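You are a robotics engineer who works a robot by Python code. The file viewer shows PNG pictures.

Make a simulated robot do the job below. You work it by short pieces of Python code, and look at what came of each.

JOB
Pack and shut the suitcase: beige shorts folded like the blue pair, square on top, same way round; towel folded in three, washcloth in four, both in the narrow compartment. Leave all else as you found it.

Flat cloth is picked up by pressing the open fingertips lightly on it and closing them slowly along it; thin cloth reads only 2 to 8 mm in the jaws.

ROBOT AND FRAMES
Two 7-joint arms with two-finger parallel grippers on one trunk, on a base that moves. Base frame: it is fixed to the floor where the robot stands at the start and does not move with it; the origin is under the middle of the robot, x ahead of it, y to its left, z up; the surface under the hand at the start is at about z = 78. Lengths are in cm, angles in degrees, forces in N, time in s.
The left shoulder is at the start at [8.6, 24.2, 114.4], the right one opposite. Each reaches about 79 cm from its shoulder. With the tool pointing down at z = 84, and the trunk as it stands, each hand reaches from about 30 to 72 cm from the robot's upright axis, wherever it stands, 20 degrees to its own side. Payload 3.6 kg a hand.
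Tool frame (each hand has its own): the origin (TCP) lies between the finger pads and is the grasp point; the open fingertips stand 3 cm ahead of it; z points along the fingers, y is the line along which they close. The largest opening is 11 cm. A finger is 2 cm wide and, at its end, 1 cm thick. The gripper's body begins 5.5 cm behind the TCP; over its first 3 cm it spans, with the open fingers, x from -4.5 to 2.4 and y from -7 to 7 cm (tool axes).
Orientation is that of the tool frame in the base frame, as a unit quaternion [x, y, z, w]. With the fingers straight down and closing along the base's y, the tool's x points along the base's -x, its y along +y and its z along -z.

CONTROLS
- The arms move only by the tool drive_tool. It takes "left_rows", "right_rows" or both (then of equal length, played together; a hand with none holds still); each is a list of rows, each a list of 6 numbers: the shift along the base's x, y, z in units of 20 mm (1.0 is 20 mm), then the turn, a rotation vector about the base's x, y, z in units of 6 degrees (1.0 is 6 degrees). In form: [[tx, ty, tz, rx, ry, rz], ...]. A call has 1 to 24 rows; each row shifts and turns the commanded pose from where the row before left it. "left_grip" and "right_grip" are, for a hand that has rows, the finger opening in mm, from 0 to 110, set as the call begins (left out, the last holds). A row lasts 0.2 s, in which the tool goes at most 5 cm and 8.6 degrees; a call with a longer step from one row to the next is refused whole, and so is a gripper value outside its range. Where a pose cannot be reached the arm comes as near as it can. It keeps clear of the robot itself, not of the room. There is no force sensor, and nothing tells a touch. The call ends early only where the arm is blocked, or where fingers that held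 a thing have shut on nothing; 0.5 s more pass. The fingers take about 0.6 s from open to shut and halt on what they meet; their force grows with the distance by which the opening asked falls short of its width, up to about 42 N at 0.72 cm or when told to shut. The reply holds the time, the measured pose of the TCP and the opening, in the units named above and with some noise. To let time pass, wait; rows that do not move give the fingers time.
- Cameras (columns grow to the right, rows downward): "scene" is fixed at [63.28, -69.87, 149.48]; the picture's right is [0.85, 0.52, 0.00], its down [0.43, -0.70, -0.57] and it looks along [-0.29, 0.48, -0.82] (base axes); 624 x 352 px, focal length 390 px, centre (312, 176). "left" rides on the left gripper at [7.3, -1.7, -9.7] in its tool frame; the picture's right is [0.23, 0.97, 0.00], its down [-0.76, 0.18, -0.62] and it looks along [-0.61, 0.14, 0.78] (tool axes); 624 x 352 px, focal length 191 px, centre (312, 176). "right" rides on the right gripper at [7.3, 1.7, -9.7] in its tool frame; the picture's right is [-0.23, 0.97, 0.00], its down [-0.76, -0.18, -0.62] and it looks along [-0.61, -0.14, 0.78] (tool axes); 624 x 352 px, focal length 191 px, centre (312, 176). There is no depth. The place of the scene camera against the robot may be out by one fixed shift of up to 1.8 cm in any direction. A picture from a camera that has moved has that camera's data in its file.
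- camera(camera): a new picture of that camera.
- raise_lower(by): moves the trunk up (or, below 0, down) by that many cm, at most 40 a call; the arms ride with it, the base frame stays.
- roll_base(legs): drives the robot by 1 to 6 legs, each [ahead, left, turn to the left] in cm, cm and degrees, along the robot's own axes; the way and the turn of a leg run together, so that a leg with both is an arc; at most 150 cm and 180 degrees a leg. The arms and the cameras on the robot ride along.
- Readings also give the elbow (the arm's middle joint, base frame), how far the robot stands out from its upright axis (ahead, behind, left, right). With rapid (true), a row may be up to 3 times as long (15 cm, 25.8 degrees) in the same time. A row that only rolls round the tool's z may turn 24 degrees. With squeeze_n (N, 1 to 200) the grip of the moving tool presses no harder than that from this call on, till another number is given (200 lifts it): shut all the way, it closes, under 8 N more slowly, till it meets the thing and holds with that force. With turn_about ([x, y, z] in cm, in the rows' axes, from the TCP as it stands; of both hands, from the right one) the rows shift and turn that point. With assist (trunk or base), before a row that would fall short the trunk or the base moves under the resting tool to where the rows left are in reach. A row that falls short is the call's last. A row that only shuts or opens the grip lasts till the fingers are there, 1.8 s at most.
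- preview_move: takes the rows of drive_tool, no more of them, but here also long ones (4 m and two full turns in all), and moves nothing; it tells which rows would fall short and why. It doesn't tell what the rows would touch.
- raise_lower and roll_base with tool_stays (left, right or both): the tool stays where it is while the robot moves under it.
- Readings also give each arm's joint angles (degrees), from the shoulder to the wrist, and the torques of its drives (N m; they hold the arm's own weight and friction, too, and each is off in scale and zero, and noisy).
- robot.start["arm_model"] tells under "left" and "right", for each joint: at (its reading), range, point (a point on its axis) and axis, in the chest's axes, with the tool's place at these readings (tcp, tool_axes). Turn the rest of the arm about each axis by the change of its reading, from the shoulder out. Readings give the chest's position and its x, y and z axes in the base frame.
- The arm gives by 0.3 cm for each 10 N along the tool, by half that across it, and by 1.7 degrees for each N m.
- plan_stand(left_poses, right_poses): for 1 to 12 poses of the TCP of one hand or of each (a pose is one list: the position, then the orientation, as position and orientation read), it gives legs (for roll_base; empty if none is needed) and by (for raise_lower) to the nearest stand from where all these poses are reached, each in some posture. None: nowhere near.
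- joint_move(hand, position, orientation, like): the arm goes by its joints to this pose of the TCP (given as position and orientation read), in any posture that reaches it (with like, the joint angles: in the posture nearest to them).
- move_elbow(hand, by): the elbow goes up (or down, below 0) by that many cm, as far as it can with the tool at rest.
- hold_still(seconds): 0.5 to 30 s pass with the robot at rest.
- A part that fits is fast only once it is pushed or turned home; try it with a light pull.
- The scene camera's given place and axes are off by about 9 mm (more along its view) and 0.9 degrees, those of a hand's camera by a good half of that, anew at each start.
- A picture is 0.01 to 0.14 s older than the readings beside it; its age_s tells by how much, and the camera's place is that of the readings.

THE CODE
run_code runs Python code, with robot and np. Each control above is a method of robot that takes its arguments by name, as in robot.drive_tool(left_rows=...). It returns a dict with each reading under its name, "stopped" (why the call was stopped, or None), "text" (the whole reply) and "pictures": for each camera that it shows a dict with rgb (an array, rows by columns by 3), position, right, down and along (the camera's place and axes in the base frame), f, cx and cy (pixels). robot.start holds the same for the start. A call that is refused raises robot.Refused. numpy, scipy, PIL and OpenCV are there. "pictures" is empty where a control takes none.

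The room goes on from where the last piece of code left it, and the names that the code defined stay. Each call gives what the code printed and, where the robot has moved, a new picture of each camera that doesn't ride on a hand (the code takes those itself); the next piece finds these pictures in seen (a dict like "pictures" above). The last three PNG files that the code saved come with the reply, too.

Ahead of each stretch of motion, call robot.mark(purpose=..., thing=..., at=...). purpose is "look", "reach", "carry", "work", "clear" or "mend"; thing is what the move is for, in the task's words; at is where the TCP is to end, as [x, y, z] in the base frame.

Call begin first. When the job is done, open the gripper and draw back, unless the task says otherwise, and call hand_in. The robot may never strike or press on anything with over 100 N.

Request:
begin()

```text
The code runs in /workdir/runs/start0.
time: 0.0
left_position: [41.17, -3.24, 101.55]
left_orientation: [-0.004, 1.0, 0.0, -0.003]
left_opening: 10.99
left_joint angles: [115.6, 7.9, -94.5, 100.1, -107.5, 102.6, -120.5]
left_joint torques: [14.41, 1.42, 6.35, -1.82, 0.13, 0.0, -0.08]
left_elbow: [38.9, 25.6, 122.29]
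right_position: [29.04, -37.94, 102.86]
right_orientation: [0.003, 1.0, 0.001, 0.003]
right_opening: 10.99
right_joint angles: [31.6, 128.4, -22.1, 141.1, -85.1, 76.8, -170.5]
right_joint torques: [3.49, 8.81, 4.88, -2.99, 0.02, -0.02, -0.05]
right_elbow: [4.5, -49.29, 132.7]
trunk travel left (down, up): [-26.1, 50.2]
robot x, y, heading: [-0.01, -0.05, 0.3]
stands out: [47.0, 27.0, 31.0, 57.0]
chest position: [6.69, -0.03, 114.79]
chest axes: [[0.9827, 0.0, -0.185], [0.0, 1.0, 0.0002], [0.185, -0.0002, 0.9827]]
at 0 s; pictures: scene
```

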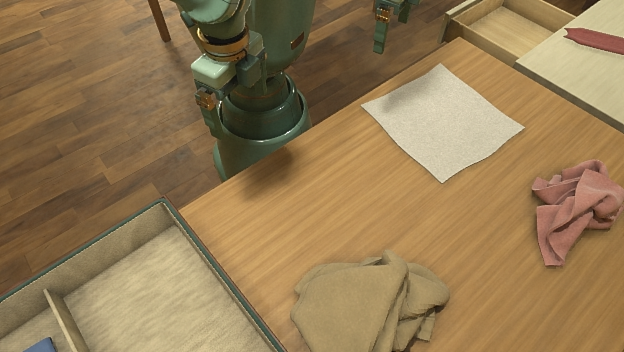

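```python
from PIL import Image
import json
print(robot.start.keys())
print({k:v for k,v in robot.start.items() if k not in('pictures',)})
def save(p,name,s=2):
    im=Image.fromarray(p['rgb'].astype('uint8'))
    im=im.resize((im.width*s,im.height*s),Image.LANCZOS); im.save(name)
P={}
for c in ['scene','left','right']:
    r=robot.camera(camera=c)
    P[c]=r['pictures'][c]
    save(P[c],c+'.png')
    print({k:v for k,v in P[c].items() if k!='rgb'})
```

```text
dict_keys(['stopped', 'text', 'time', 'left_position', 'left_orientation', 'left_opening', 'left_joint angles', 'left_joint torques', 'left_elbow', 'right_position', 'right_orientation', 'right_opening', 'right_joint angles', 'right_joint torques', 'right_elbow', 'trunk travel left (down, up)', 'robot x, y, heading', 'stands out', 'chest position', 'chest axes', 'pictures', 'arm_model'])
{'stopped': None, 'text': 'time: 0.0\nleft_position: [41.17, -3.24, 101.55]\nleft_orientation: [-0.004, 1.0, 0.0, -0.003]\nleft_opening: 10.99\nleft_joint angles: [115.6, 7.9, -94.5, 100.1, -107.5, 102.6, -120.5]\nleft_joint torques: [14.41, 1.42, 6.35, -1.82, 0.13, 0.0, -0.08]\nleft_elbow: [38.9, 25.6, 122.29]\nright_position: [29.04, -37.94, 102.86]\nright_orientation: [0.003, 1.0, 0.001, 0.003]\nright_opening: 10.99\nright_joint angles: [31.6, 128.4, -22.1, 141.1, -85.1, 76.8, -170.5]\nright_joint torques: [3.49, 8.81, 4.88, -2.99, 0.02, -0.02, -0.05]\nright_elbow: [4.5, -49.29, 132.7]\ntrunk travel left (down, up): [-26.1, 50.2]\nrobot x, y, heading: [-0.01, -0.05, 0.3]\nstands out: [47.0, 27.0, 31.0, 57.0]\nchest position: [6.69, -0.03, 114.79]\nchest axes: [[0.9827, 0.0, -0.185], [0.0, 1.0, 0.0002], [0.185, -0.0002, 0.9827]]', 'time': 0.0, 'left_position': [41.17, -3.24, 101.55], 'left_orientation': [-0.004, 1.0, 0.0, -0.003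], 'left_opening': 10.99, 'left_joint angles': [115.6, 7.9, -94.5, 100.1, -107.5, 102.6, -120.5], 'left_joint torques': [14.41, 1.42, 6.35, -1.82, 0.13, 0.0, -0.08], 'left_elbow': [38.9, 25.6, 122.29], 'right_position': [29.04, -37.94, 102.86], 'right_orientation': [0.003, 1.0, 0.001, 0.003], 'right_opening': 10.99, 'right_joint angles': [31.6, 128.4, -22.1, 141.1, -85.1, 76.8, -170.5], 'right_joint torques': [3.49, 8.81, 4.88, -2.99, 0.02, -0.02, -0.05], 'right_elbow': [4.5, -49.29, 132.7], 'trunk travel left (down, up)': [-26.1, 50.2], 'robot x, y, heading': [-0.01, -0.05, 0.3], 'stands out': [47.0, 27.0, 31.0, 57.0], 'chest position': [6.69, -0.03, 114.79], 'chest axes': [[0.9827, 0.0, -0.185], [0.0, 1.0, 0.0002], [0.185, -0.0002, 0.9827]], 'arm_model': {'left': {'at': [115.61, 7.94, -94.54, 100.14, -107.47, 102.62, -120.52], 'range': [[-66.0, 170.0], [-23.0, 147.0], [-147.0, 147.0], [2.0, 144.0], [-164.0, 164.0], [-164.0, 164.0], [-172.0, 172.0]], 'point': [[1.94, 17.39, 0.02], [1.94, 24.19, 0.01], [10.3, 25.49, 4.02], [30.26, 25.63, 13.35], [32.9, 16.34, 13.77], [32.87, -3.17, 12.07], [33.86, -3.18, 6.66]], 'axis': [[0.0, -1.0, 0.0002], [-0.4326, 0.0002, 0.9016], [-0.8929, -0.1383, -0.4285], [0.4214, 0.0782, -0.9035], [0.0013, 0.9962, 0.0869], [0.6401, 0.4467, 0.625], [-0.1799, 0.0012, 0.9837]], 'slides': [False, False, False, False, False, False, False], 'tcp': [36.29, -3.2, -6.62], 'tool_axes': [[-0.9836, -0.0086, -0.1799], [-0.0083, 1.0, -0.0027], [0.1799, -0.0012, -0.9837]]}, 'right': {'at': [31.58, 128.35, -22.09, 141.06, -85.12, 76.79, -170.55], 'range': [[-66.0, 170.0], [-23.0, 147.0], [-147.0, 147.0], [2.0, 144.0], [-164.0, 164.0], [-164.0, 164.0], [-172.0, 172.0]], 'point': [[1.94, -17.35, 0.02], [1.94, -24.15, 0.02], [-1.1, -31.49, 4.97], [-5.45, -49.29, 17.2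], [3.89, -46.99, 16.27], [20.46, -37.92, 11.1], [21.51, -37.91, 5.7]], 'axis': [[0.0, -1.0, 0.0002], [-0.8517, -0.0001, -0.524], [-0.3252, -0.7841, 0.5286], [-0.0604, 0.5751, 0.8159], [0.8461, 0.4632, -0.2638], [-0.0382, 0.8559, -0.5158], [0.1914, 0.0014, -0.9815]], 'slides': [False, False, False, False, False, False, False], 'tcp': [24.1, -37.89, -7.55], 'tool_axes': [[-0.9815, 0.007, -0.1914], [0.0066, 1.0, 0.0027], [0.1914, 0.0014, -0.9815]]}}}
{'position': array([ 63.28, -69.87, 149.48]), 'right': array([0.8543, 0.5198, 0.    ]), 'down': array([ 0.4284, -0.7041, -0.5663]), 'along': array([-0.2943,  0.4838, -0.8242]), 'f': 390.1, 'cx': 312.0, 'cy': 176.0, 'age_s': 0.059}
{'position': array([ 33.91,  -5.07, 111.17]), 'right': array([-0.2347,  0.9721,  0.0017]), 'down': array([0.7644, 0.1834, 0.618 ]), 'along': array([ 0.6005,  0.1464, -0.7861]), 'f': 190.6, 'cx': 312.0, 'cy': 176.0, 'age_s': 0.035}
{'position': array([ 21.68, -36.08, 112.61]), 'right': array([0.2348, 0.972 , 0.0039]), 'down': array([ 0.7571, -0.1854,  0.6265]), 'along': array([ 0.6097, -0.1443, -0.7794]), 'f': 190.6, 'cx': 312.0, 'cy': 176.0, 'age_s': 0.018}
at 0 s; pictures: scene.png, left.png, right.png
```

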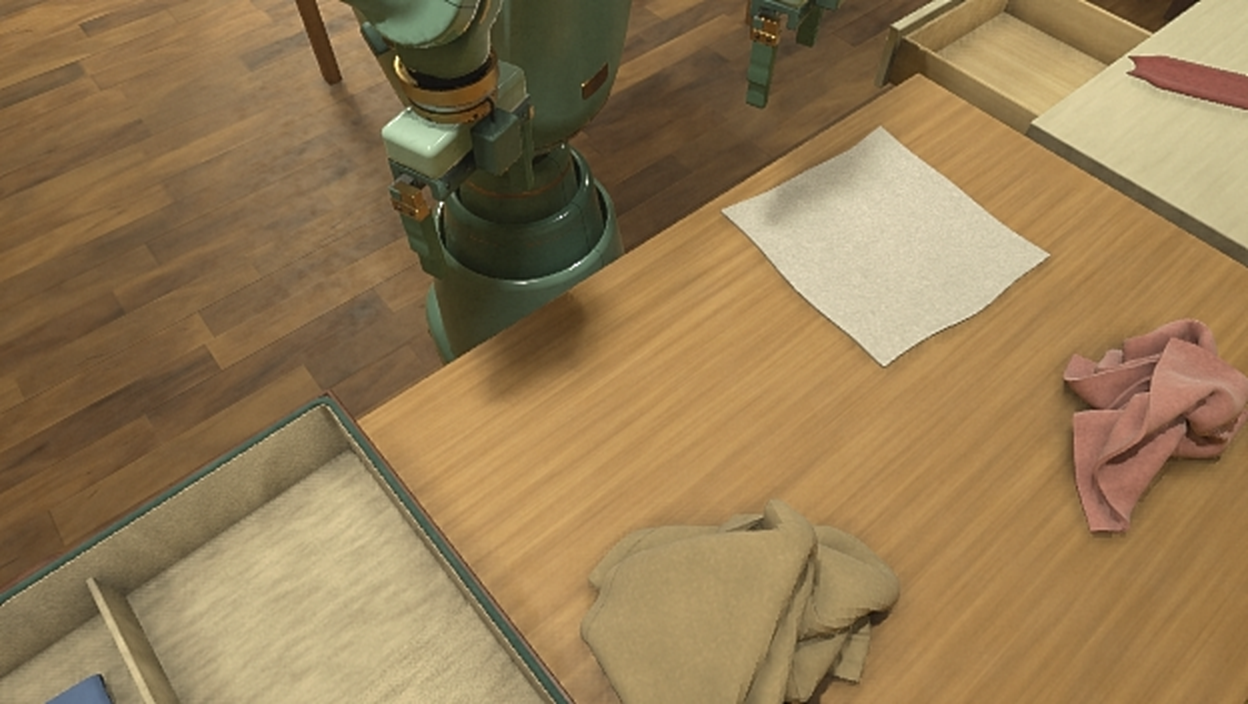

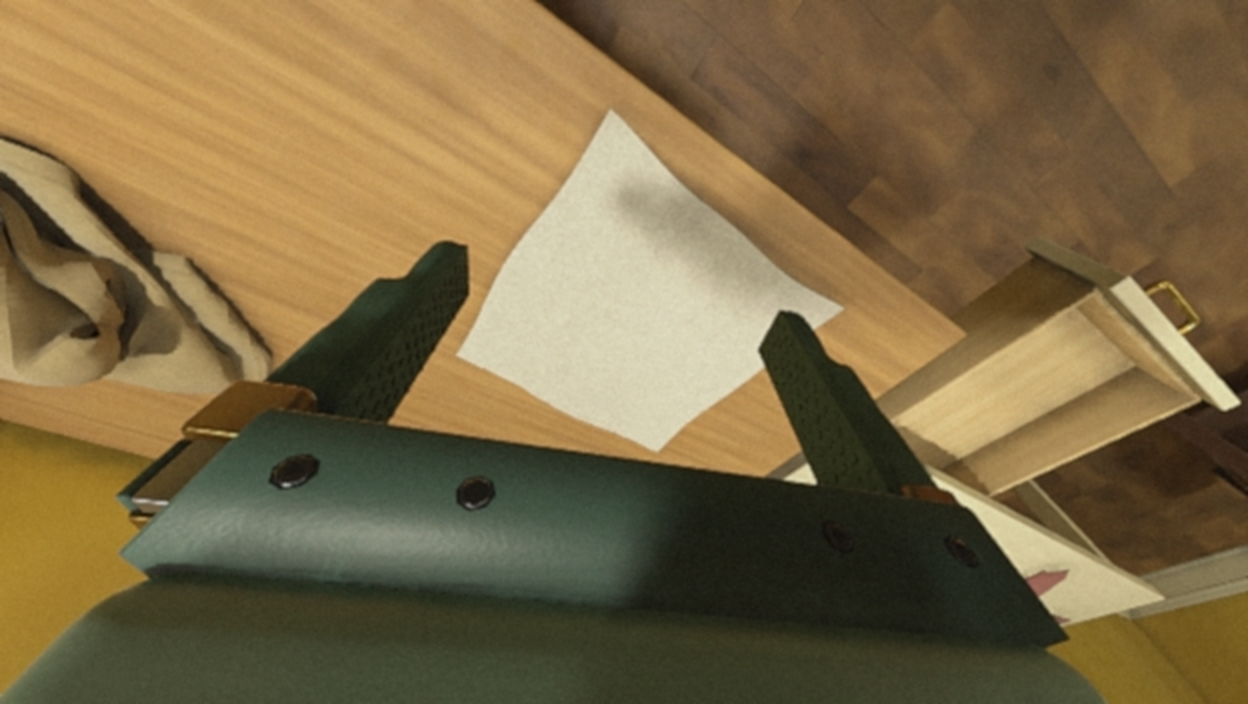

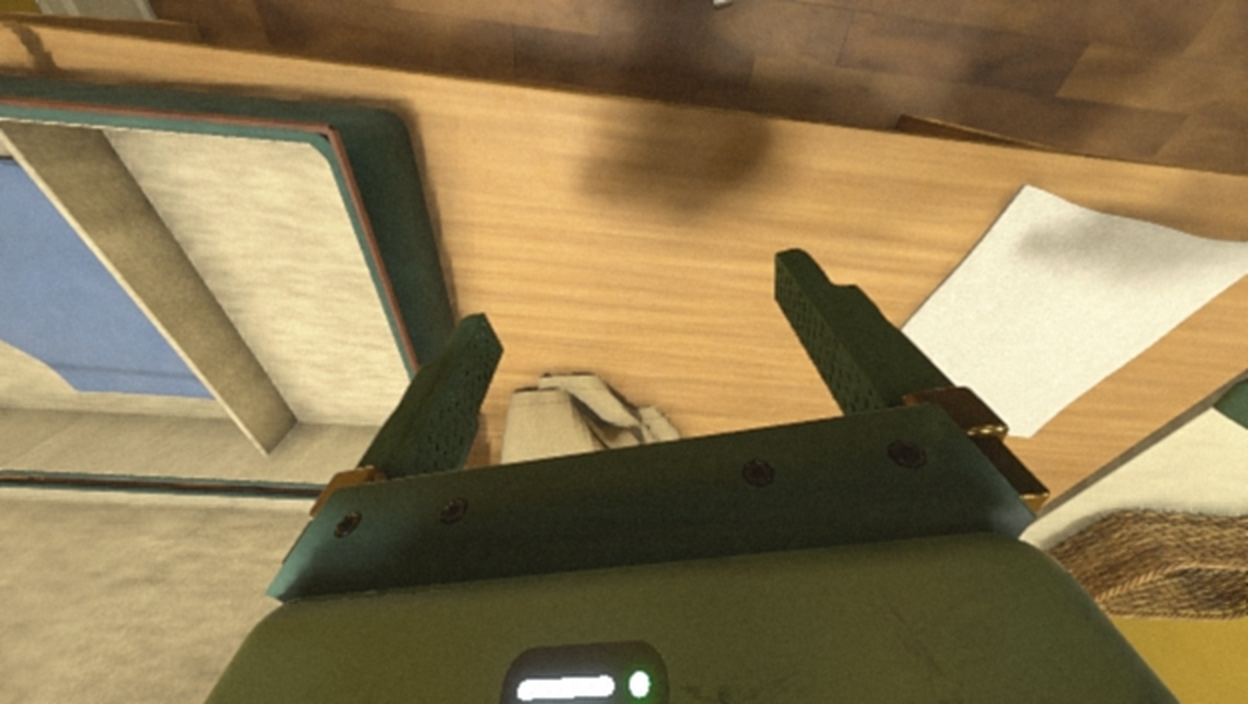

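```python
import cv2
from PIL import ImageDraw
from scipy.spatial.transform import Rotation as R
np.set_printoptions(precision=2,suppress=True,linewidth=150)
def ray(p,u,v):
    return np.array(p['along'])+np.array(p['right'])*(u-p['cx'])/p['f']+np.array(p['down'])*(v-p['cy'])/p['f']
def bp(p,u,v,z=78,s=1):
    d=ray(p,u/s,v/s); o=np.array(p['position']); return o+d*(z-o[2])/d[2]
def proj(p,X):
    X=np.asarray(X,float)-np.array(p['position'])
    w=X@np.array(p['along'])
    return np.stack([p['cx']+p['f']*(X@np.array(p['right']))/w,p['cy']+p['f']*(X@np.array(p['down']))/w],-1),w
def ortho(p,name,z=78,xr=(10,110),yr=(-110,50),k=8,grid=10):
    # top view: up=+x, left=+y
    H=int((xr[1]-xr[0])*k);W=int((yr[1]-yr[0])*k)
    xs=xr[1]-(np.arange(H)+.5)/k; ys=yr[1]-(np.arange(W)+.5)/k
    X=np.stack([np.repeat(xs[:,None],W,1),np.repeat(ys[None],H,0),np.full((H,W),z)],-1)
    uv,w=proj(p,X); uv[w<=0.1]=-10
    im=cv2.remap(p['rgb'].astype('uint8'),uv[...,0].astype('f')-.5,uv[...,1].astype('f')-.5,cv2.INTER_CUBIC)
    I=Image.fromarray(im); d=ImageDraw.Draw(I,'RGBA')
    if grid:
        for x in range(int(np.ceil(xr[0]/grid))*grid,int(xr[1])+1,grid):
            d.line([(0,(xr[1]-x)*k),(W,(xr[1]-x)*k)],fill=(0,255,255,70)); d.text((2,(xr[1]-x)*k),str(x),fill=(255,255,0,255))
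        for y in range(int(np.ceil(yr[0]/grid))*grid,int(yr[1])+1,grid):
            d.line([((yr[1]-y)*k,0),((yr[1]-y)*k,H)],fill=(0,255,255,70)); d.text(((yr[1]-y)*k+2,2),str(y),fill=(255,255,0,255))
    if name: I.save(name)
    return I
ortho(P['scene'],'o1.png'); ortho(P['left'],'o2.png'); ortho(P['right'],'o3.png')
```

```text
at 0 s; pictures: o1.png, o2.png, o3.png
```

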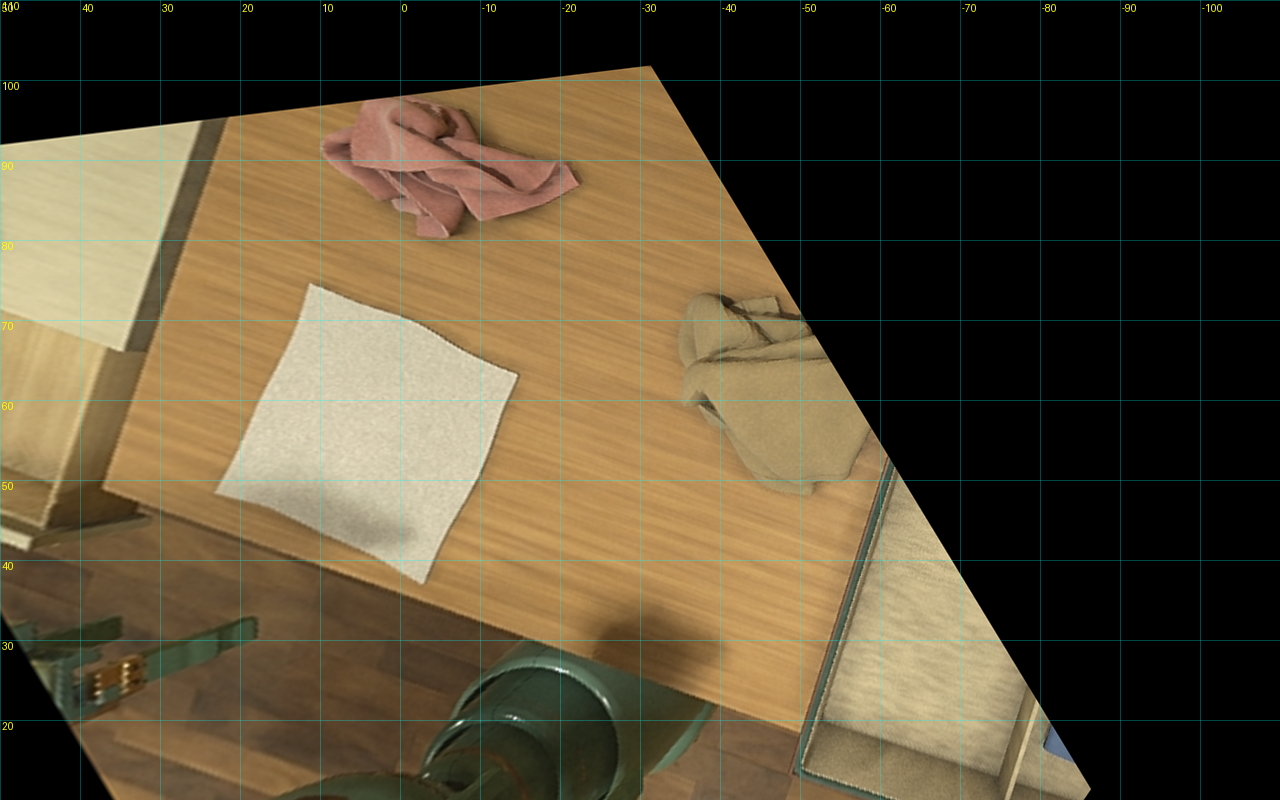

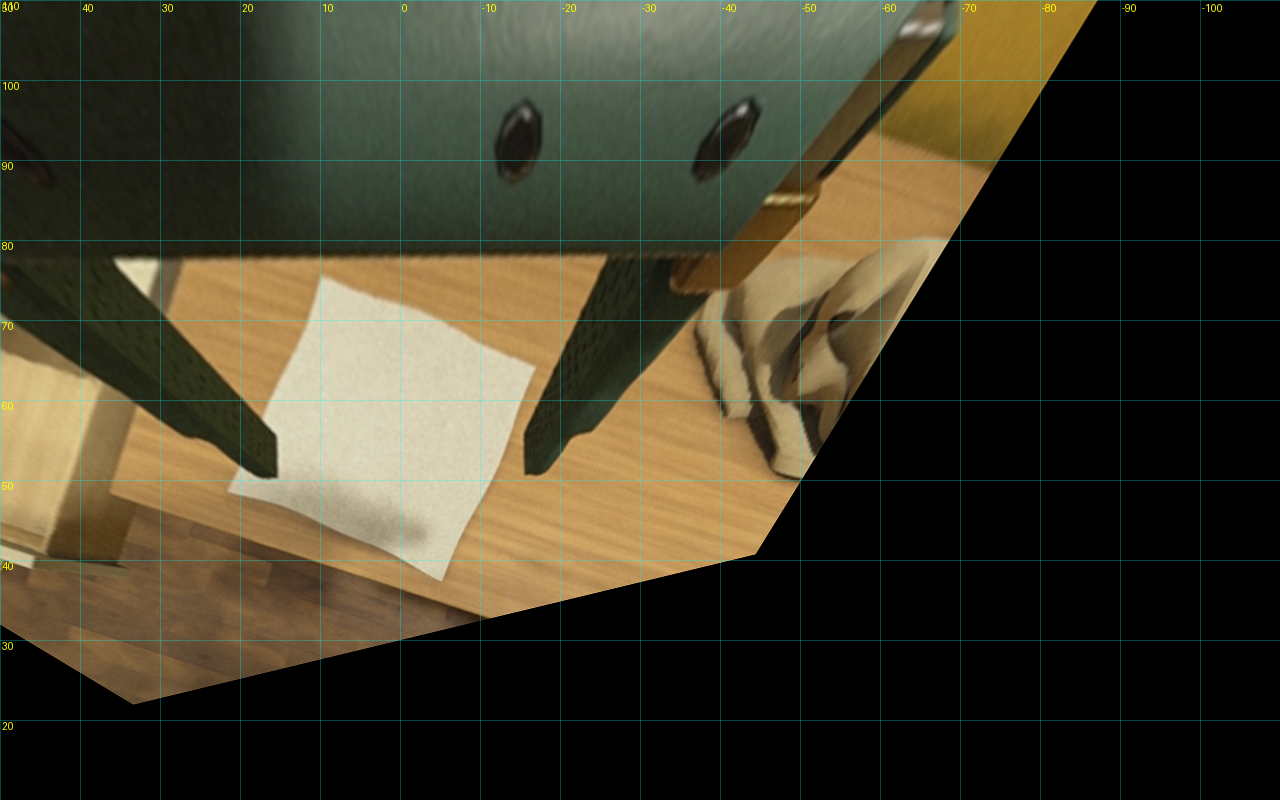

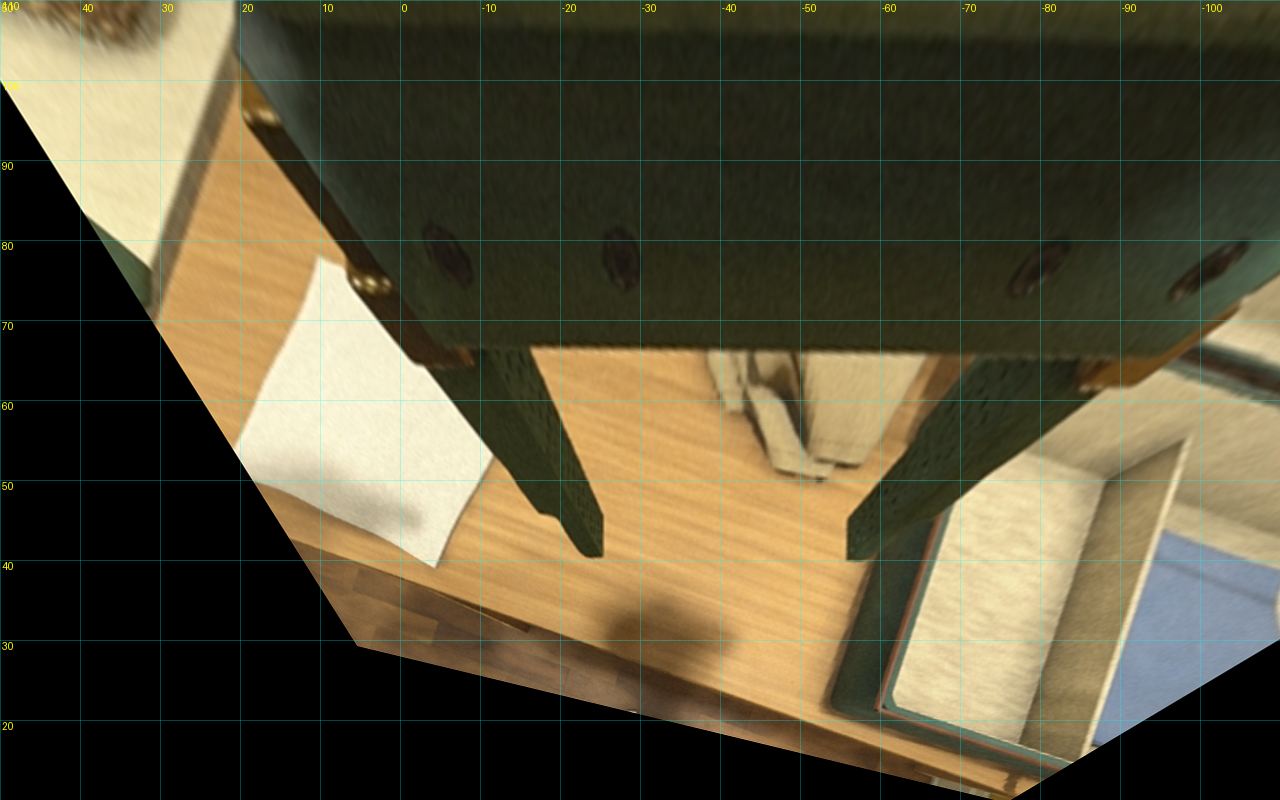

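```python
s=P['scene']
e=[bp(s,*q,s=2) for q in [(358,419),(600,270),(917,74)]]
print(e); d=e[2]-e[0]; print(np.degrees(np.arctan2(d[0],d[1])))
l=P['left']; e=[bp(l,*q,s=2) for q in [(537,0),(964,334)]]; print(e); d=e[1]-e[0]; print(np.degrees(np.arctan2(d[0],d[1])))
r_=P['right']; e=[bp(r_,*q,s=2) for q in [(200,40),(620,96),(1240,174)]]; print(e); d=e[2]-e[0]; print(np.degrees(np.arctan2(d[0],d[1])))
def tri(obs):
    A=np.zeros((3,3));b=np.zeros(3)
    for p,u,v in obs:
        d=ray(p,u,v); d/=np.linalg.norm(d); M=np.eye(3)-np.outer(d,d); A+=M; b+=M@np.array(p['position'])
    X=np.linalg.solve(A,b)
    return X,[np.round(proj(p,X)[0]-[u,v],1) for p,u,v in obs]
print(tri([(l,611/2,109/2),(r_,1026/2,185/2)]))
print(tri([(l,611/2,109/2),(s,722/2,211/2)]))
print(tri([(l,657/2,451/2),(r_,1029/2,437/2)]))
print('suitcase corner',tri([(s,328/2,396/2),(r_,334/2,128/2)]))
print('suitcase inner floor corner',bp(s,352,450,79,s=2))
print(robot.preview_move.__doc__, robot.drive_tool.__doc__, [a for a in dir(robot) if not a.startswith('_')])
```

```text
[array([ 18.34, -49.71,  78.  ]), array([ 29.1 , -19.22,  78.  ]), array([48.8 , 36.92, 78.  ])]
19.36963390856209
[array([ 32.64, -11.05,  78.  ]), array([48.38, 35.89, 78.  ])]
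18.536324834401345
[array([ 14.44, -64.74,  78.  ]), array([ 24.53, -36.94,  78.  ]), array([42.32, 13.06, 78.  ])]
19.715729354985378
(array([37.75, -5.41, 79.35]), [array([-2.5,  4.1]), array([ 2.8, -4. ])])
(array([37.48, -4.99, 80.  ]), [array([0.7, 3.4]), array([-1.6,  0. ])])
(array([76.59,  9.79, 77.82]), [array([-1.1,  2.5]), array([-0. , -2.7])])
suitcase corner (array([ 21.27, -52.28,  88.73]), [array([0.9, 0.1]), array([-1.8, -0.9])])
suitcase inner floor corner [ 20.9  -53.01  79.  ]
None None ['Refused', 'start']
at 0 s; pictures: none, as the robot has not moved
```

```python
import time
TH=-19.3
RT=R.from_euler('z',TH,degrees=True)   # table->base
RTi=RT.inv()
R0=R.from_quat([0,1,0,0])
def toT(x): return RTi.apply(np.asarray(x,float))
def toB(x): return RT.apply(np.asarray(x,float))
def picT(p):
    q=dict(p)
    for k in('position','right','down','along'): q[k]=toT(p[k])
    return q
def ori(yaw=0,tilt=0,tdir=0):
    # yaw about z (table frame); tilt: fingers lean so that they point toward direction tdir (deg)
    ax=np.array([np.sin(np.radians(tdir)),-np.cos(np.radians(tdir)),0])
    return R.from_rotvec(ax*np.radians(tilt))*R.from_euler('z',yaw,degrees=True)*R0
ST={'r':robot.start}
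CMD={}
def meas(h,r=None):
    r=r or ST['r']; return toT(r[h+'_position']), RTi*R.from_quat(r[h+'_orientation'])
def sync(h=None):
    for k in ([h] if h else ['left','right']): CMD[k]=meas(k)
def desc(Rt):
    z=Rt.apply([0,0,1]); tilt=np.degrees(np.arccos(np.clip(-z[2],-1,1))); td=np.degrees(np.arctan2(z[1],z[0]))
    y=(ori(0,tilt,td)*R0.inv()).inv()*Rt*R0.inv()
    return 'yaw %.1f tilt %.1f dir %.0f'%(np.degrees(y.as_rotvec()[2]),tilt,td)
def show(r=None):
    r=r or ST['r']
    print('t',r['time'],'stopped',r['stopped'],'base',toT([*r['robot x, y, heading'][:2],0])[:2],round(r['robot x, y, heading'][2]-TH,1),'chest',toT(r['chest position']))
    for h in('left','right'):
        p,Q=meas(h,r); print(' ',h,p,desc(Q),'open',r[h+'_opening'],'J',r[h+'_joint angles'],'elb',toT(r[h+'_elbow']))
PICS={}
def cam(c,key=None):
    r=robot.camera(camera=c); p=picT(r['pictures'][c]); p['cam']=c
    if c!='scene': p['tcp']=meas(c,r); p['open']=r[c+'_opening']
    ST['r']=r
    if key: PICS[key]=p
    return p
from scipy.interpolate import PchipInterpolator
from scipy.spatial.transform import Slerp
def path(start,wps,round_=3.0):
    # dense polyline with rounded corners; wps list of (pos,Rot or None)
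    Ps=[np.array(start[0],float)];Qs=[start[1]]
    for w in wps:
        Ps.append(np.array(w[0],float)); Qs.append(w[1] if w[1] is not None else Qs[-1])
    L=[max(np.linalg.norm(Ps[i+1]-Ps[i]),(Qs[i+1]*Qs[i].inv()).magnitude()*180/np.pi*0.58,1e-3) for i in range(len(Ps)-1)]
    S=np.concatenate([[0],np.cumsum(L)]); Ps=np.array(Ps)
    sl=Slerp(S,R.concatenate(Qs))
    def f(t):
        s=np.clip(t*S[-1],0,S[-1])
        p=np.array([np.interp(s,S,Ps[:,k]) for k in range(3)])
        for i in range(1,len(S)-1):
            rr=min(round_,L[i-1]/2,L[i]/2)
            if abs(s-S[i])<rr:
                a=Ps[i]+(Ps[i-1]-Ps[i])*rr/L[i-1]; b=Ps[i]+(Ps[i+1]-Ps[i])*rr/L[i]; w=(s-S[i]+rr)/(2*rr)
                p=(1-w)**2*a+2*w*(1-w)*Ps[i]+w*w*b
        return p,sl(s)
    return f,S[-1]
def plan(left=None,right=None,speed=18,round_=3.0,n=None,start=None):
    F={}
    for h,w in(('left',left),('right',right)):
        if w is not None: F[h]=path((start or CMD)[h],w,round_)
    Lm=max(v[1] for v in F.values()); step=min(speed*0.2,4.6)
    if n is None: n=max(2,int(np.ceil(Lm/step))+1)
    wv=np.ones(n)
    if n>=4: wv[0]=wv[-1]=0.5
    ts=np.concatenate([[0],np.cumsum(wv)])/wv.sum()
    out={};end={}
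    for h,(f,L) in F.items():
        ps=[f(t) for t in ts]; rows=[]
        for a,b in zip(ps[:-1],ps[1:]):
            rows.append([*(toB(b[0]-a[0])/2),*(toB((b[1]*a[1].inv()).as_rotvec(degrees=True))/6)])
        out[h]=np.array(rows); end[h]=ps
    return out,end
def prev(left=None,right=None,**k):
    out,end=plan(left,right,**k)
    n=len(next(iter(out.values())))
    if n>24: out,end=plan(left,right,**{**k,'n':24})
    r=robot.preview_move(**{h+'_rows':v.tolist() for h,v in out.items()})
    t=r['text']; print(t if len(t)<900 else t[:900]); return r
def go(left=None,right=None,lg=None,rg=None,speed=18,round_=3.0,n=None,quiet=False,**kw):
    out,end=plan(left,right,speed,round_,n)
    n=len(next(iter(out.values()))); nch=int(np.ceil(n/24)); idx=np.linspace(0,n,nch+1).astype(int)
    for a,b in zip(idx[:-1],idx[1:]):
        args={h+'_rows':v[a:b].tolist() for h,v in out.items()}
        if lg is not None: args['left_grip']=lg
        if rg is not None: args['right_grip']=rg
        r=robot.drive_tool(**args,**kw); ST['r']=r
        for h in out: CMD[h]=end[h][b]
        if r['stopped']:
            print('STOPPED',r['stopped']); print(r['text'])
            for h in out: sync(h)
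            break
    for h in out:
        p,Q=meas(h); e=p-CMD[h][0]; a=np.degrees((Q*CMD[h][1].inv()).magnitude())
        if np.linalg.norm(e)>0.4 or a>1.5: print('  dev',h,e,round(a,1))
    if not quiet: show()
    return r
def mark(purpose,thing,at): robot.mark(purpose=purpose,thing=thing,at=[round(float(x),1) for x in toB(at)])
def roll(legs,**k):
    r=robot.roll_base(legs=legs,**k); ST['r']=r; sync(); show(); return r
for k in P: PICS['s0_'+k]=picT(P[k])
sync(); show()
ortho(PICS['s0_scene'],'o1.png',xr=(20,115),yr=(-90,60))
ortho(PICS['s0_right'],'o2.png',z=79,xr=(20,115),yr=(-120,30))
```

```text
t 0.0 stopped None base [ 0.01 -0.05] 19.6 chest [  6.32   2.18 114.79]
  left [ 39.93  10.55 101.55] yaw 19.8 tilt 0.3 dir -160 open 10.99 J [115.6, 7.9, -94.5, 100.1, -107.5, 102.6, -120.5] elb [ 28.25  37.02 122.29]
  right [ 39.95 -26.21 102.86] yaw 19.0 tilt 0.4 dir 38 open 10.99 J [31.6, 128.4, -22.1, 141.1, -85.1, 76.8, -170.5] elb [ 20.54 -45.03 132.7 ]
at 0 s; pictures: o1.png, o2.png
```

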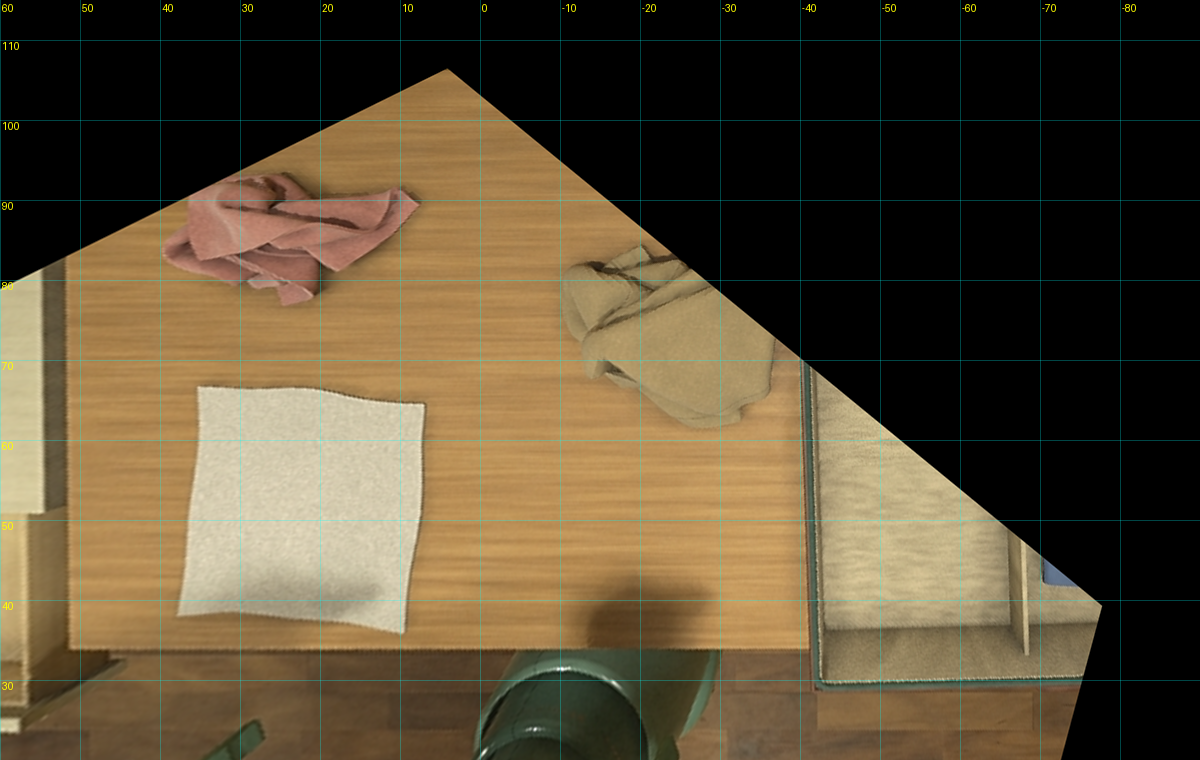

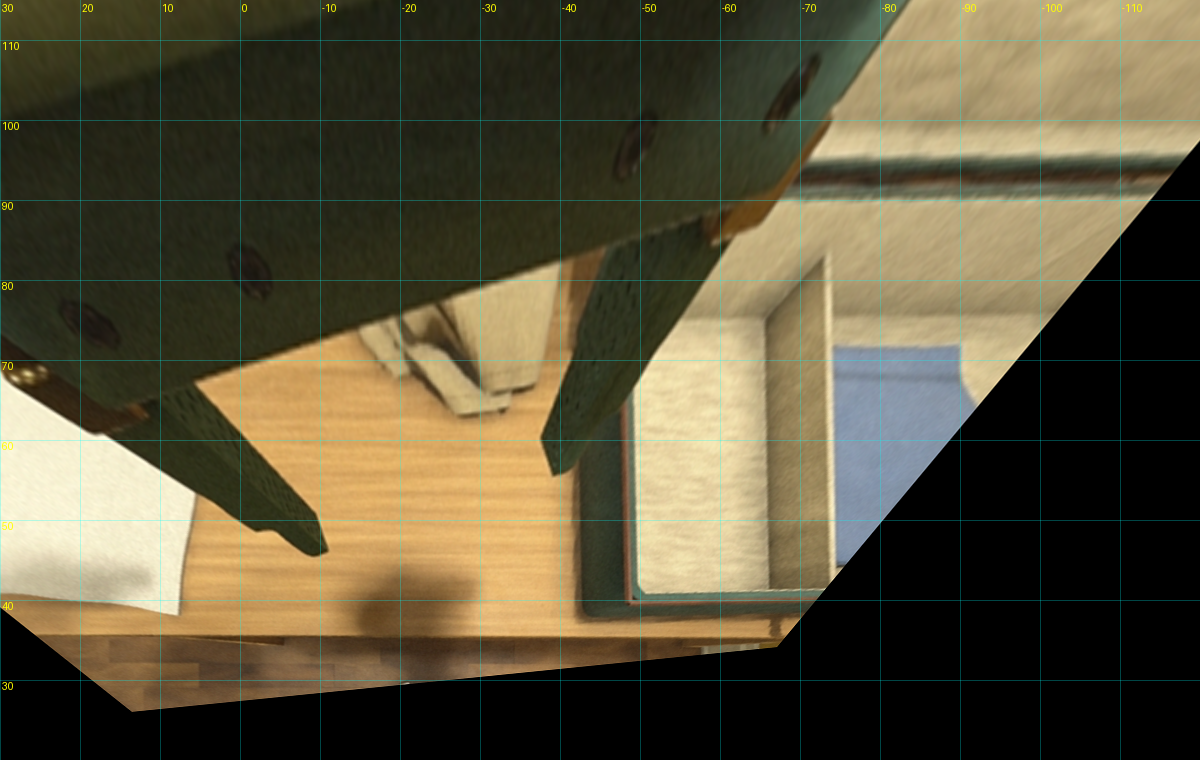

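```python
mark('reach','beige shorts',[49,-18,101.5])
roll([[2.5,-16.8,-19.6]])
prev(right=[([50,-79,110],ori(0,8,180))],left=[([62,-14,103],ori(0,5,180))])
```

```text
t 1.9 stopped None base [  5.15 -15.97] 0.1 chest [ 11.96 -16.23 114.8 ]
  left [ 46.42 -19.56 101.5 ] yaw 0.3 tilt 0.3 dir -170 open 10.99 J [115.6, 7.9, -94.6, 100.2, -107.5, 102.6, -120.5] elb [ 44.29   9.35 122.32]
  right [ 34.12 -54.19 102.83] yaw -0.6 tilt 0.4 dir 28 open 10.99 J [31.6, 128.4, -22.1, 141.1, -85.1, 76.8, -170.6] elb [  9.56 -65.41 132.71]
right hand would fall short: row 1, 2, 3, 4, 5, 6, 7, 8, 9, 10 (row 1: joint 7 at its end (1 is at the shoulder); short by 0.7 cm and 0.0 degrees; another posture of the arm reaches the last pose; with assist the robot looks for a place from which the rows are in reach)
at 2 s; pictures: scene
```

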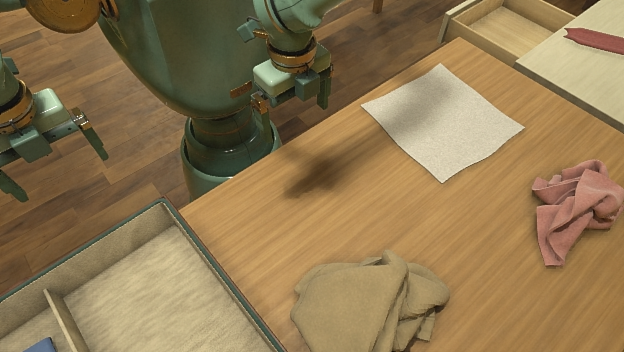

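```python
AM=robot.start['arm_model']
def rodr(a,t):
    K=np.array([[0,-a[2],a[1]],[a[2],0,-a[0]],[-a[1],a[0],0]]); return np.eye(3)+np.sin(t)*K+(1-np.cos(t))*K@K
for h in AM:
    m=AM[h]; m['A']=np.array(m['axis']); m['A']/=np.linalg.norm(m['A'],axis=1)[:,None]; m['Pn']=np.array(m['point']); m['rg']=np.array(m['range'])
def chestT(r=None):
    r=r or ST['r']; return toT(r['chest position']), RTi.as_matrix()@np.array(r['chest axes']).T
def fk(h,q,ch=None,full=False):
    m=AM[h]; c,C=ch or chestT(); Rm=C.copy(); t=c.copy(); pts=[];axs=[]
    for i in range(7):
        p=m['Pn'][i]; pts.append(Rm@p+t); axs.append(Rm@m['A'][i])
        Ri=rodr(m['A'][i],np.radians(q[i]-m['at'][i])); t=t+Rm@(p-Ri@p); Rm=Rm@Ri
    pos=Rm@np.array(m['tcp'])+t; Rt=Rm@np.array(m['tool_axes']).T
    if full: return pos,Rt,np.array(pts),np.array(axs)
    return pos,Rt
for h in AM:
    p,Rt=fk(h,ST['r'][h+'_joint angles']); print(p,desc(R.from_matrix(Rt)))
def ik(h,pos,Q,q0,ch=None,it=80,center=0.02):
    m=AM[h]; q=np.array(q0,float); Rd=Q.as_matrix(); mid=m['rg'].mean(1); half=(m['rg'][:,1]-m['rg'][:,0])/2
    for k in range(it):
        p,Rt,pts,axs=fk(h,q,ch,True)
        e=np.concatenate([np.array(pos)-p,20*R.from_matrix(Rd@Rt.T).as_rotvec()])
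        J=np.vstack([np.cross(axs,p-pts).T,20*axs.T])
        Ji=J.T@np.linalg.inv(J@J.T+1.0*np.eye(6))
        dq=np.degrees(Ji@e); x=(q-mid)/half
        if k<it-10: dq+=(np.eye(7)-np.linalg.pinv(J)@J)@(-center*x**3*half*5)
        mx=np.abs(dq).max()
        if mx>15: dq*=15/mx
        q=np.clip(q+dq,m['rg'][:,0],m['rg'][:,1])
    p,Rt,pts,axs=fk(h,q,ch,True)
    return q,np.linalg.norm(np.array(pos)-p)+20*R.from_matrix(Rd@Rt.T).magnitude(),pts[3]
rng=np.random.default_rng(0)
def sols(h,pos,Q,n=25,ch=None):
    m=AM[h]; out=[]
    for i in range(n):
        q,e,el=ik(h,pos,Q,rng.uniform(m['rg'][:,0],m['rg'][:,1]),ch)
        if e<0.3 and not any(np.abs(q-o[0]).max()<25 for o in out): out.append((q,el))
    return out
for h,pos in[('right',[50,-79,110]),('right',[58,-35,82]),('left',[58,0,82])]:
    for yaw in(-90,0,90,180):
        print(h,pos,yaw)
        for q,el in sols(h,pos,ori(yaw),12): print('    ',np.round(q),'elb',np.round(el))
```

```text
[ 46.35 -19.55 101.52] yaw 0.2 tilt 0.3 dir 168
[ 34.06 -54.19 102.89] yaw -0.6 tilt 0.4 dir 18
right [50, -79, 110] -90
     [ 144.   71. -124.   60. -130.  131. -152.] elb [ 24. -69. 122.]
     [ 150.   26.  134.   60.  -12.   89. -171.] elb [ 33. -56. 134.]
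     [ 121.   16.   87.   60.  -68. -120.   53.] elb [ 41. -52. 125.]
     [ -15.  128.   -2.   60.  -75.  100. -146.] elb [ 25. -65. 130.]
right [50, -79, 110] 0
     [-18. 138. -18.  60. -53.  92. 119.] elb [ 27. -62. 133.]
     [ 123.   73.  -90.   60.  142. -145.   43.] elb [ 25. -69. 119.]
     [ -22.  114.   29.   60.  150. -118.   23.] elb [ 23. -68. 125.]
     [ 136.   72. -111.   60. -139.  136.  115.] elb [ 24. -69. 121.]
     [123.  16.  90.  60.  29. 117.  64.] elb [ 41. -52. 125.]
right [50, -79, 110] 90
     [124.  16.  92.  60.  28. 115. -24.] elb [ 41. -52. 126.]
     [-16. 132.  -9.  60. -66.  96.  33.] elb [ 25. -64. 132.]
     [ 139.   72. -115.   60. -136.  134.   26.] elb [ 24. -69. 121.]
     [ 116.   16.   80.   60.  -54. -128. -123.] elb [ 42. -52. 122.]
right [50, -79, 110] 180
     [ 123.   16.   91.   60.  -74. -116.  142.] elb [ 41. -52. 126.]
     [-16. 131.  -7.  60. -68.  97. -57.] elb [ 25. -64. 131.]
     [ 130.   17.  101.   60.   22.  107. -107.] elb [ 39. -52. 128.]
     [ 139.   72. -116.   60. -136.  134.  -64.] elb [ 24. -69. 121.]
     [ 116.   73.  -81.   60.  142. -149. -134.] elb [ 25. -69. 118.]
right [58, -35, 82] -90
     [  97.   34. -110.   90. -116.   81.  -56.] elb [ 41. -56. 112.]
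     [ 90.  36. -99.  90. 107. -90. 172.] elb [ 40. -56. 109.]
right [58, -35, 82] 0
     [ 102.   32. -118.   90. -109.   74. -144.] elb [ 41. -55. 114.]
     [  79.   36.  -83.   90.  104. -102.   85.] elb [ 39. -56. 105.]
right [58, -35, 82] 90
     [  92.   35. -102.   90. -123.   87.  121.] elb [ 40. -56. 110.]
     [  77.   36.  -81.   90.  103. -103.   -4.] elb [ 39. -56. 104.]
right [58, -35, 82] 180
     [ 44.  11. -23.  90. 133. 160. -46.] elb [ 33. -45.  90.]
     [  97.   34. -109.   90. -117.   81.   34.] elb [ 41. -56. 112.]
     [  76.   35.  -78.   90.  103. -105.  -94.] elb [ 38. -56. 104.]
left [58, 0, 82] -90
     [  92.   32. -103.   90. -122.   87.  124.] elb [ 42.  22. 110.]
     [  78.   33.  -81.   90.  103. -104.   -1.] elb [ 40.  22. 104.]
left [58, 0, 82] 0
     [  79.   33.  -83.   90.  104. -102.   88.] elb [ 40.  22. 105.]
     [ 102.   29. -118.   90. -109.   74. -141.] elb [ 43.  21. 114.]
left [58, 0, 82] 90
     [  98.   31. -111.   90. -115.   80.  -53.] elb [ 42.  22. 112.]
left [58, 0, 82] 180
     [  97.   31. -110.   90. -116.   81.   37.] elb [ 42.  22. 112.]
     [  76.   32.  -79.   90.  103. -105.  -91.] elb [ 40.  22. 104.]
at 2 s; pictures: none, as the robot has not moved
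```

```python
cam('left','a_left'); cam('right','a_right')
L=[([60,-14,103],ori(0,5,180))]; Rr=[([42,-61,107],ori(-50)),([53,-72,112],ori(-90,5,90))]
r=prev(left=L,right=Rr)
if 'short' not in r['text']:
    mark('look','blue pair in the suitcase',Rr[-1][0])
    go(left=L,right=Rr)
    save(cam('left','b_left'),'l.png'); save(cam('right','b_right'),'r.png')
save(PICS['a_left'],'al.png')
```

```text
Traceback (most recent call last):
  File "code7", line 2, in <module>
    cam('left','a_left'); cam('right','a_right')
    ~~~^^^^^^^^^^^^^^^^^
  File "code4", line 35, in cam
    if c!='scene': p['tcp']=meas(c,r); p['open']=r[c+'_opening']
                            ~~~~^^^^^
  File "code4", line 20, in meas
    r=r or ST['r']; return toT(r[h+'_position']), RTi*R.from_quat(r[h+'_orientation'])
                               ~^^^^^^^^^^^^^^^
KeyError: 'left_position'
at 2 s; pictures: none, as the robot has not moved
```

```python
def cam(c,key=None):
    r=robot.camera(camera=c); p=picT(r['pictures'][c]); p['cam']=c
    if c!='scene': p['tcp']=meas(c); p['open']=ST['r'][c+'_opening']
    if key: PICS[key]=p
    return p
cam('left','a_left'); cam('right','a_right')
L=[([60,-14,103],ori(0,5,180))]; Rr=[([42,-61,107],ori(-50)),([53,-72,112],ori(-90,5,90))]
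r=prev(left=L,right=Rr)
save(PICS['a_left'],'al.png')
if 'fall short:' not in r['text']:
    mark('look','blue pair in the suitcase',Rr[-1][0])
    go(left=L,right=Rr)
    save(cam('left','b_left'),'l.png'); save(cam('right','b_right'),'r.png')
```

```text
every row is in reach
t 6.2 stopped None base [  5.16 -15.96] 0.1 chest [ 11.96 -16.14 114.79]
  left [ 59.97 -13.93 103.01] yaw 0.2 tilt 4.8 dir 176 open 10.99 J [117.2, 7.4, -102.9, 68.2, -101.7, 108.5, -156.2] elb [ 44.13   9.2  122.8 ]
  right [ 53.04 -71.88 112.08] yaw -90.0 tilt 4.9 dir 89 open 10.99 J [-16.2, 134.0, 0.9, 64.2, -67.6, 101.4, -140.0] elb [ 26.09 -62.7  132.5 ]
at 6 s; pictures: scene, al.png, l.png, r.png
```

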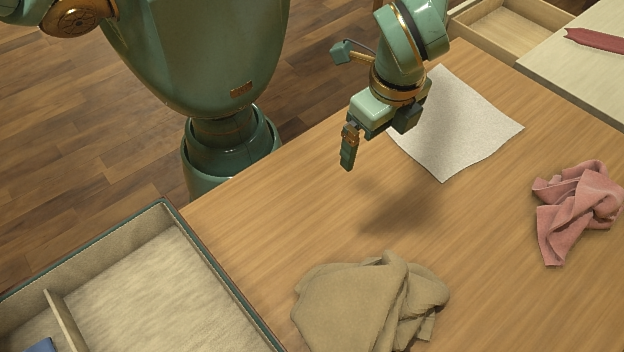

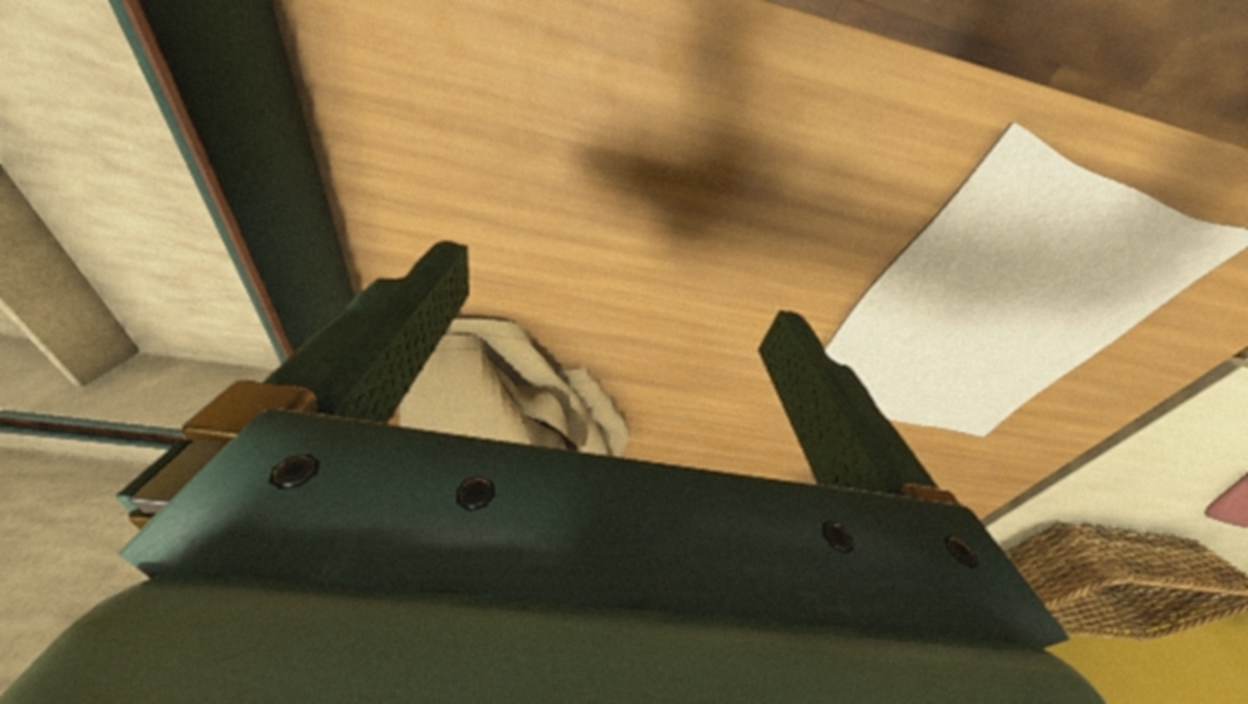

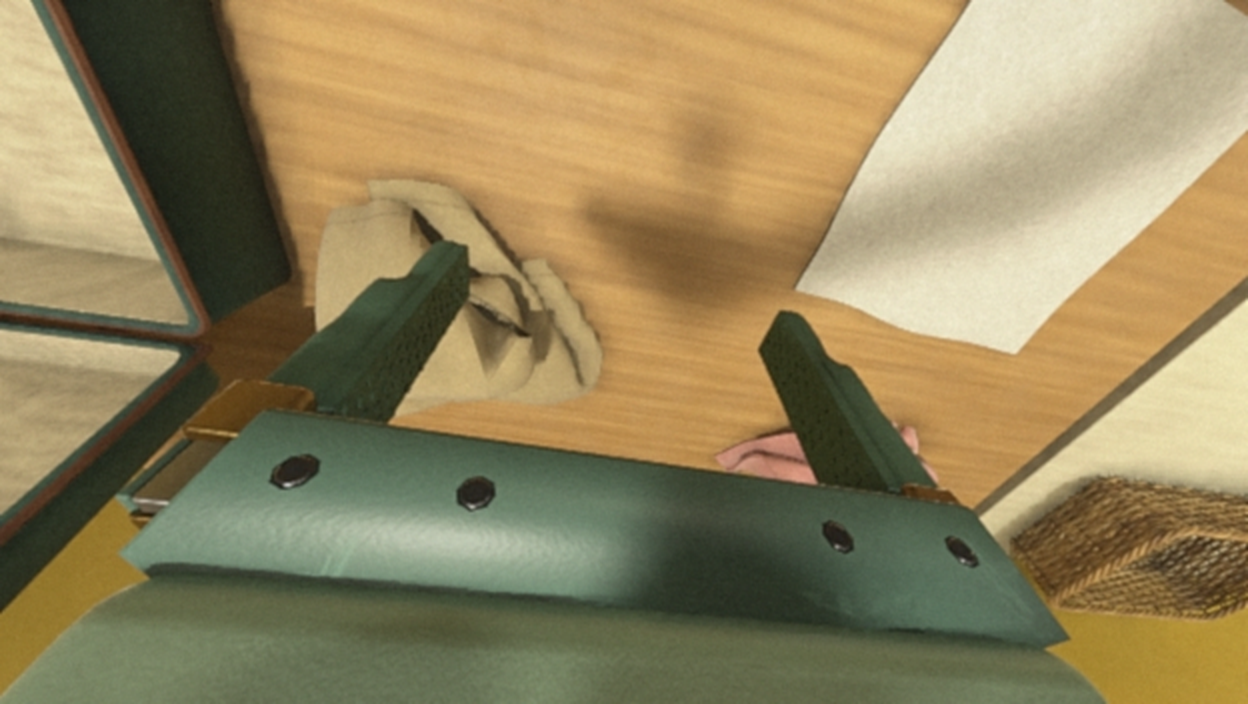

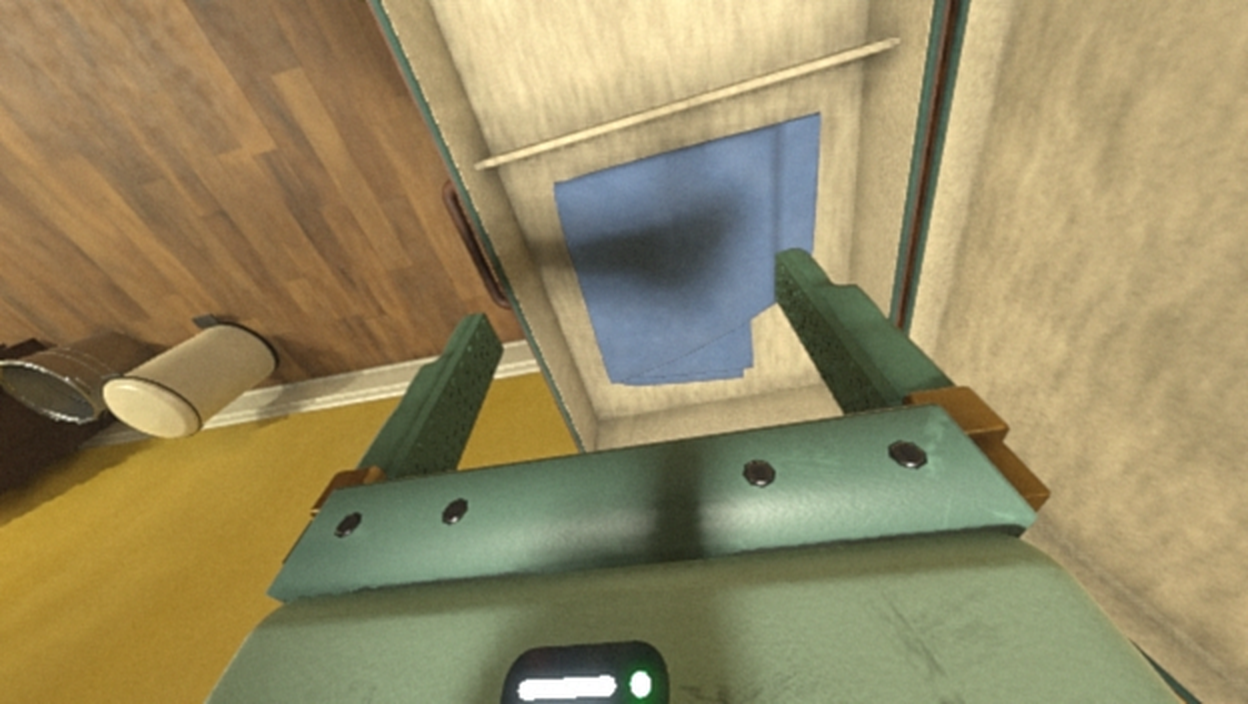

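```python
def avg(c,key=None,n=6):
    ps=[cam(c) for i in range(n)]; p=ps[0]; p['rgb']=np.mean([q['rgb'].astype(float) for q in ps],0)
    if key: PICS[key]=p
    return p
def crop(p,name,x0,y0,x1,y1,s=6,stretch=True,rot=0,gamma=1):
    a=p['rgb'][y0:y1,x0:x1].astype('f')
    a=cv2.resize(a,None,fx=s,fy=s,interpolation=cv2.INTER_CUBIC)
    if stretch:
        lo,hi=np.percentile(a,[0.5,99.8]); a=(a-lo)/(hi-lo)*255
    a=255*np.clip(a/255,0,1)**gamma
    I=Image.fromarray(a.astype('uint8')); d=ImageDraw.Draw(I)
    for x in range((x0+19)//20*20,x1,20): d.line([((x-x0)*s,0),((x-x0)*s,6)],fill='cyan'); d.text(((x-x0)*s+2,4),str(x),fill='cyan')
    for y in range((y0+19)//20*20,y1,20): d.line([(0,(y-y0)*s),(6,(y-y0)*s)],fill='cyan'); d.text((6,(y-y0)*s),str(y),fill='cyan')
    if rot: I=I.rotate(rot,expand=True)
    if name: I.save(name)
    return I
avg('right','b_right'); avg('left','b_left'); avg('scene','b_scene')
ortho(PICS['b_right'],'o1.png',z=80,xr=(30,85),yr=(-115,-55),k=18,grid=5)
crop(PICS['b_left'],'c1.png',140,70,320,220,s=7)
crop(PICS['b_scene'],'c2.png',280,235,460,352,s=7)
```

```text
at 6 s; pictures: o1.png, c1.png, c2.png
```

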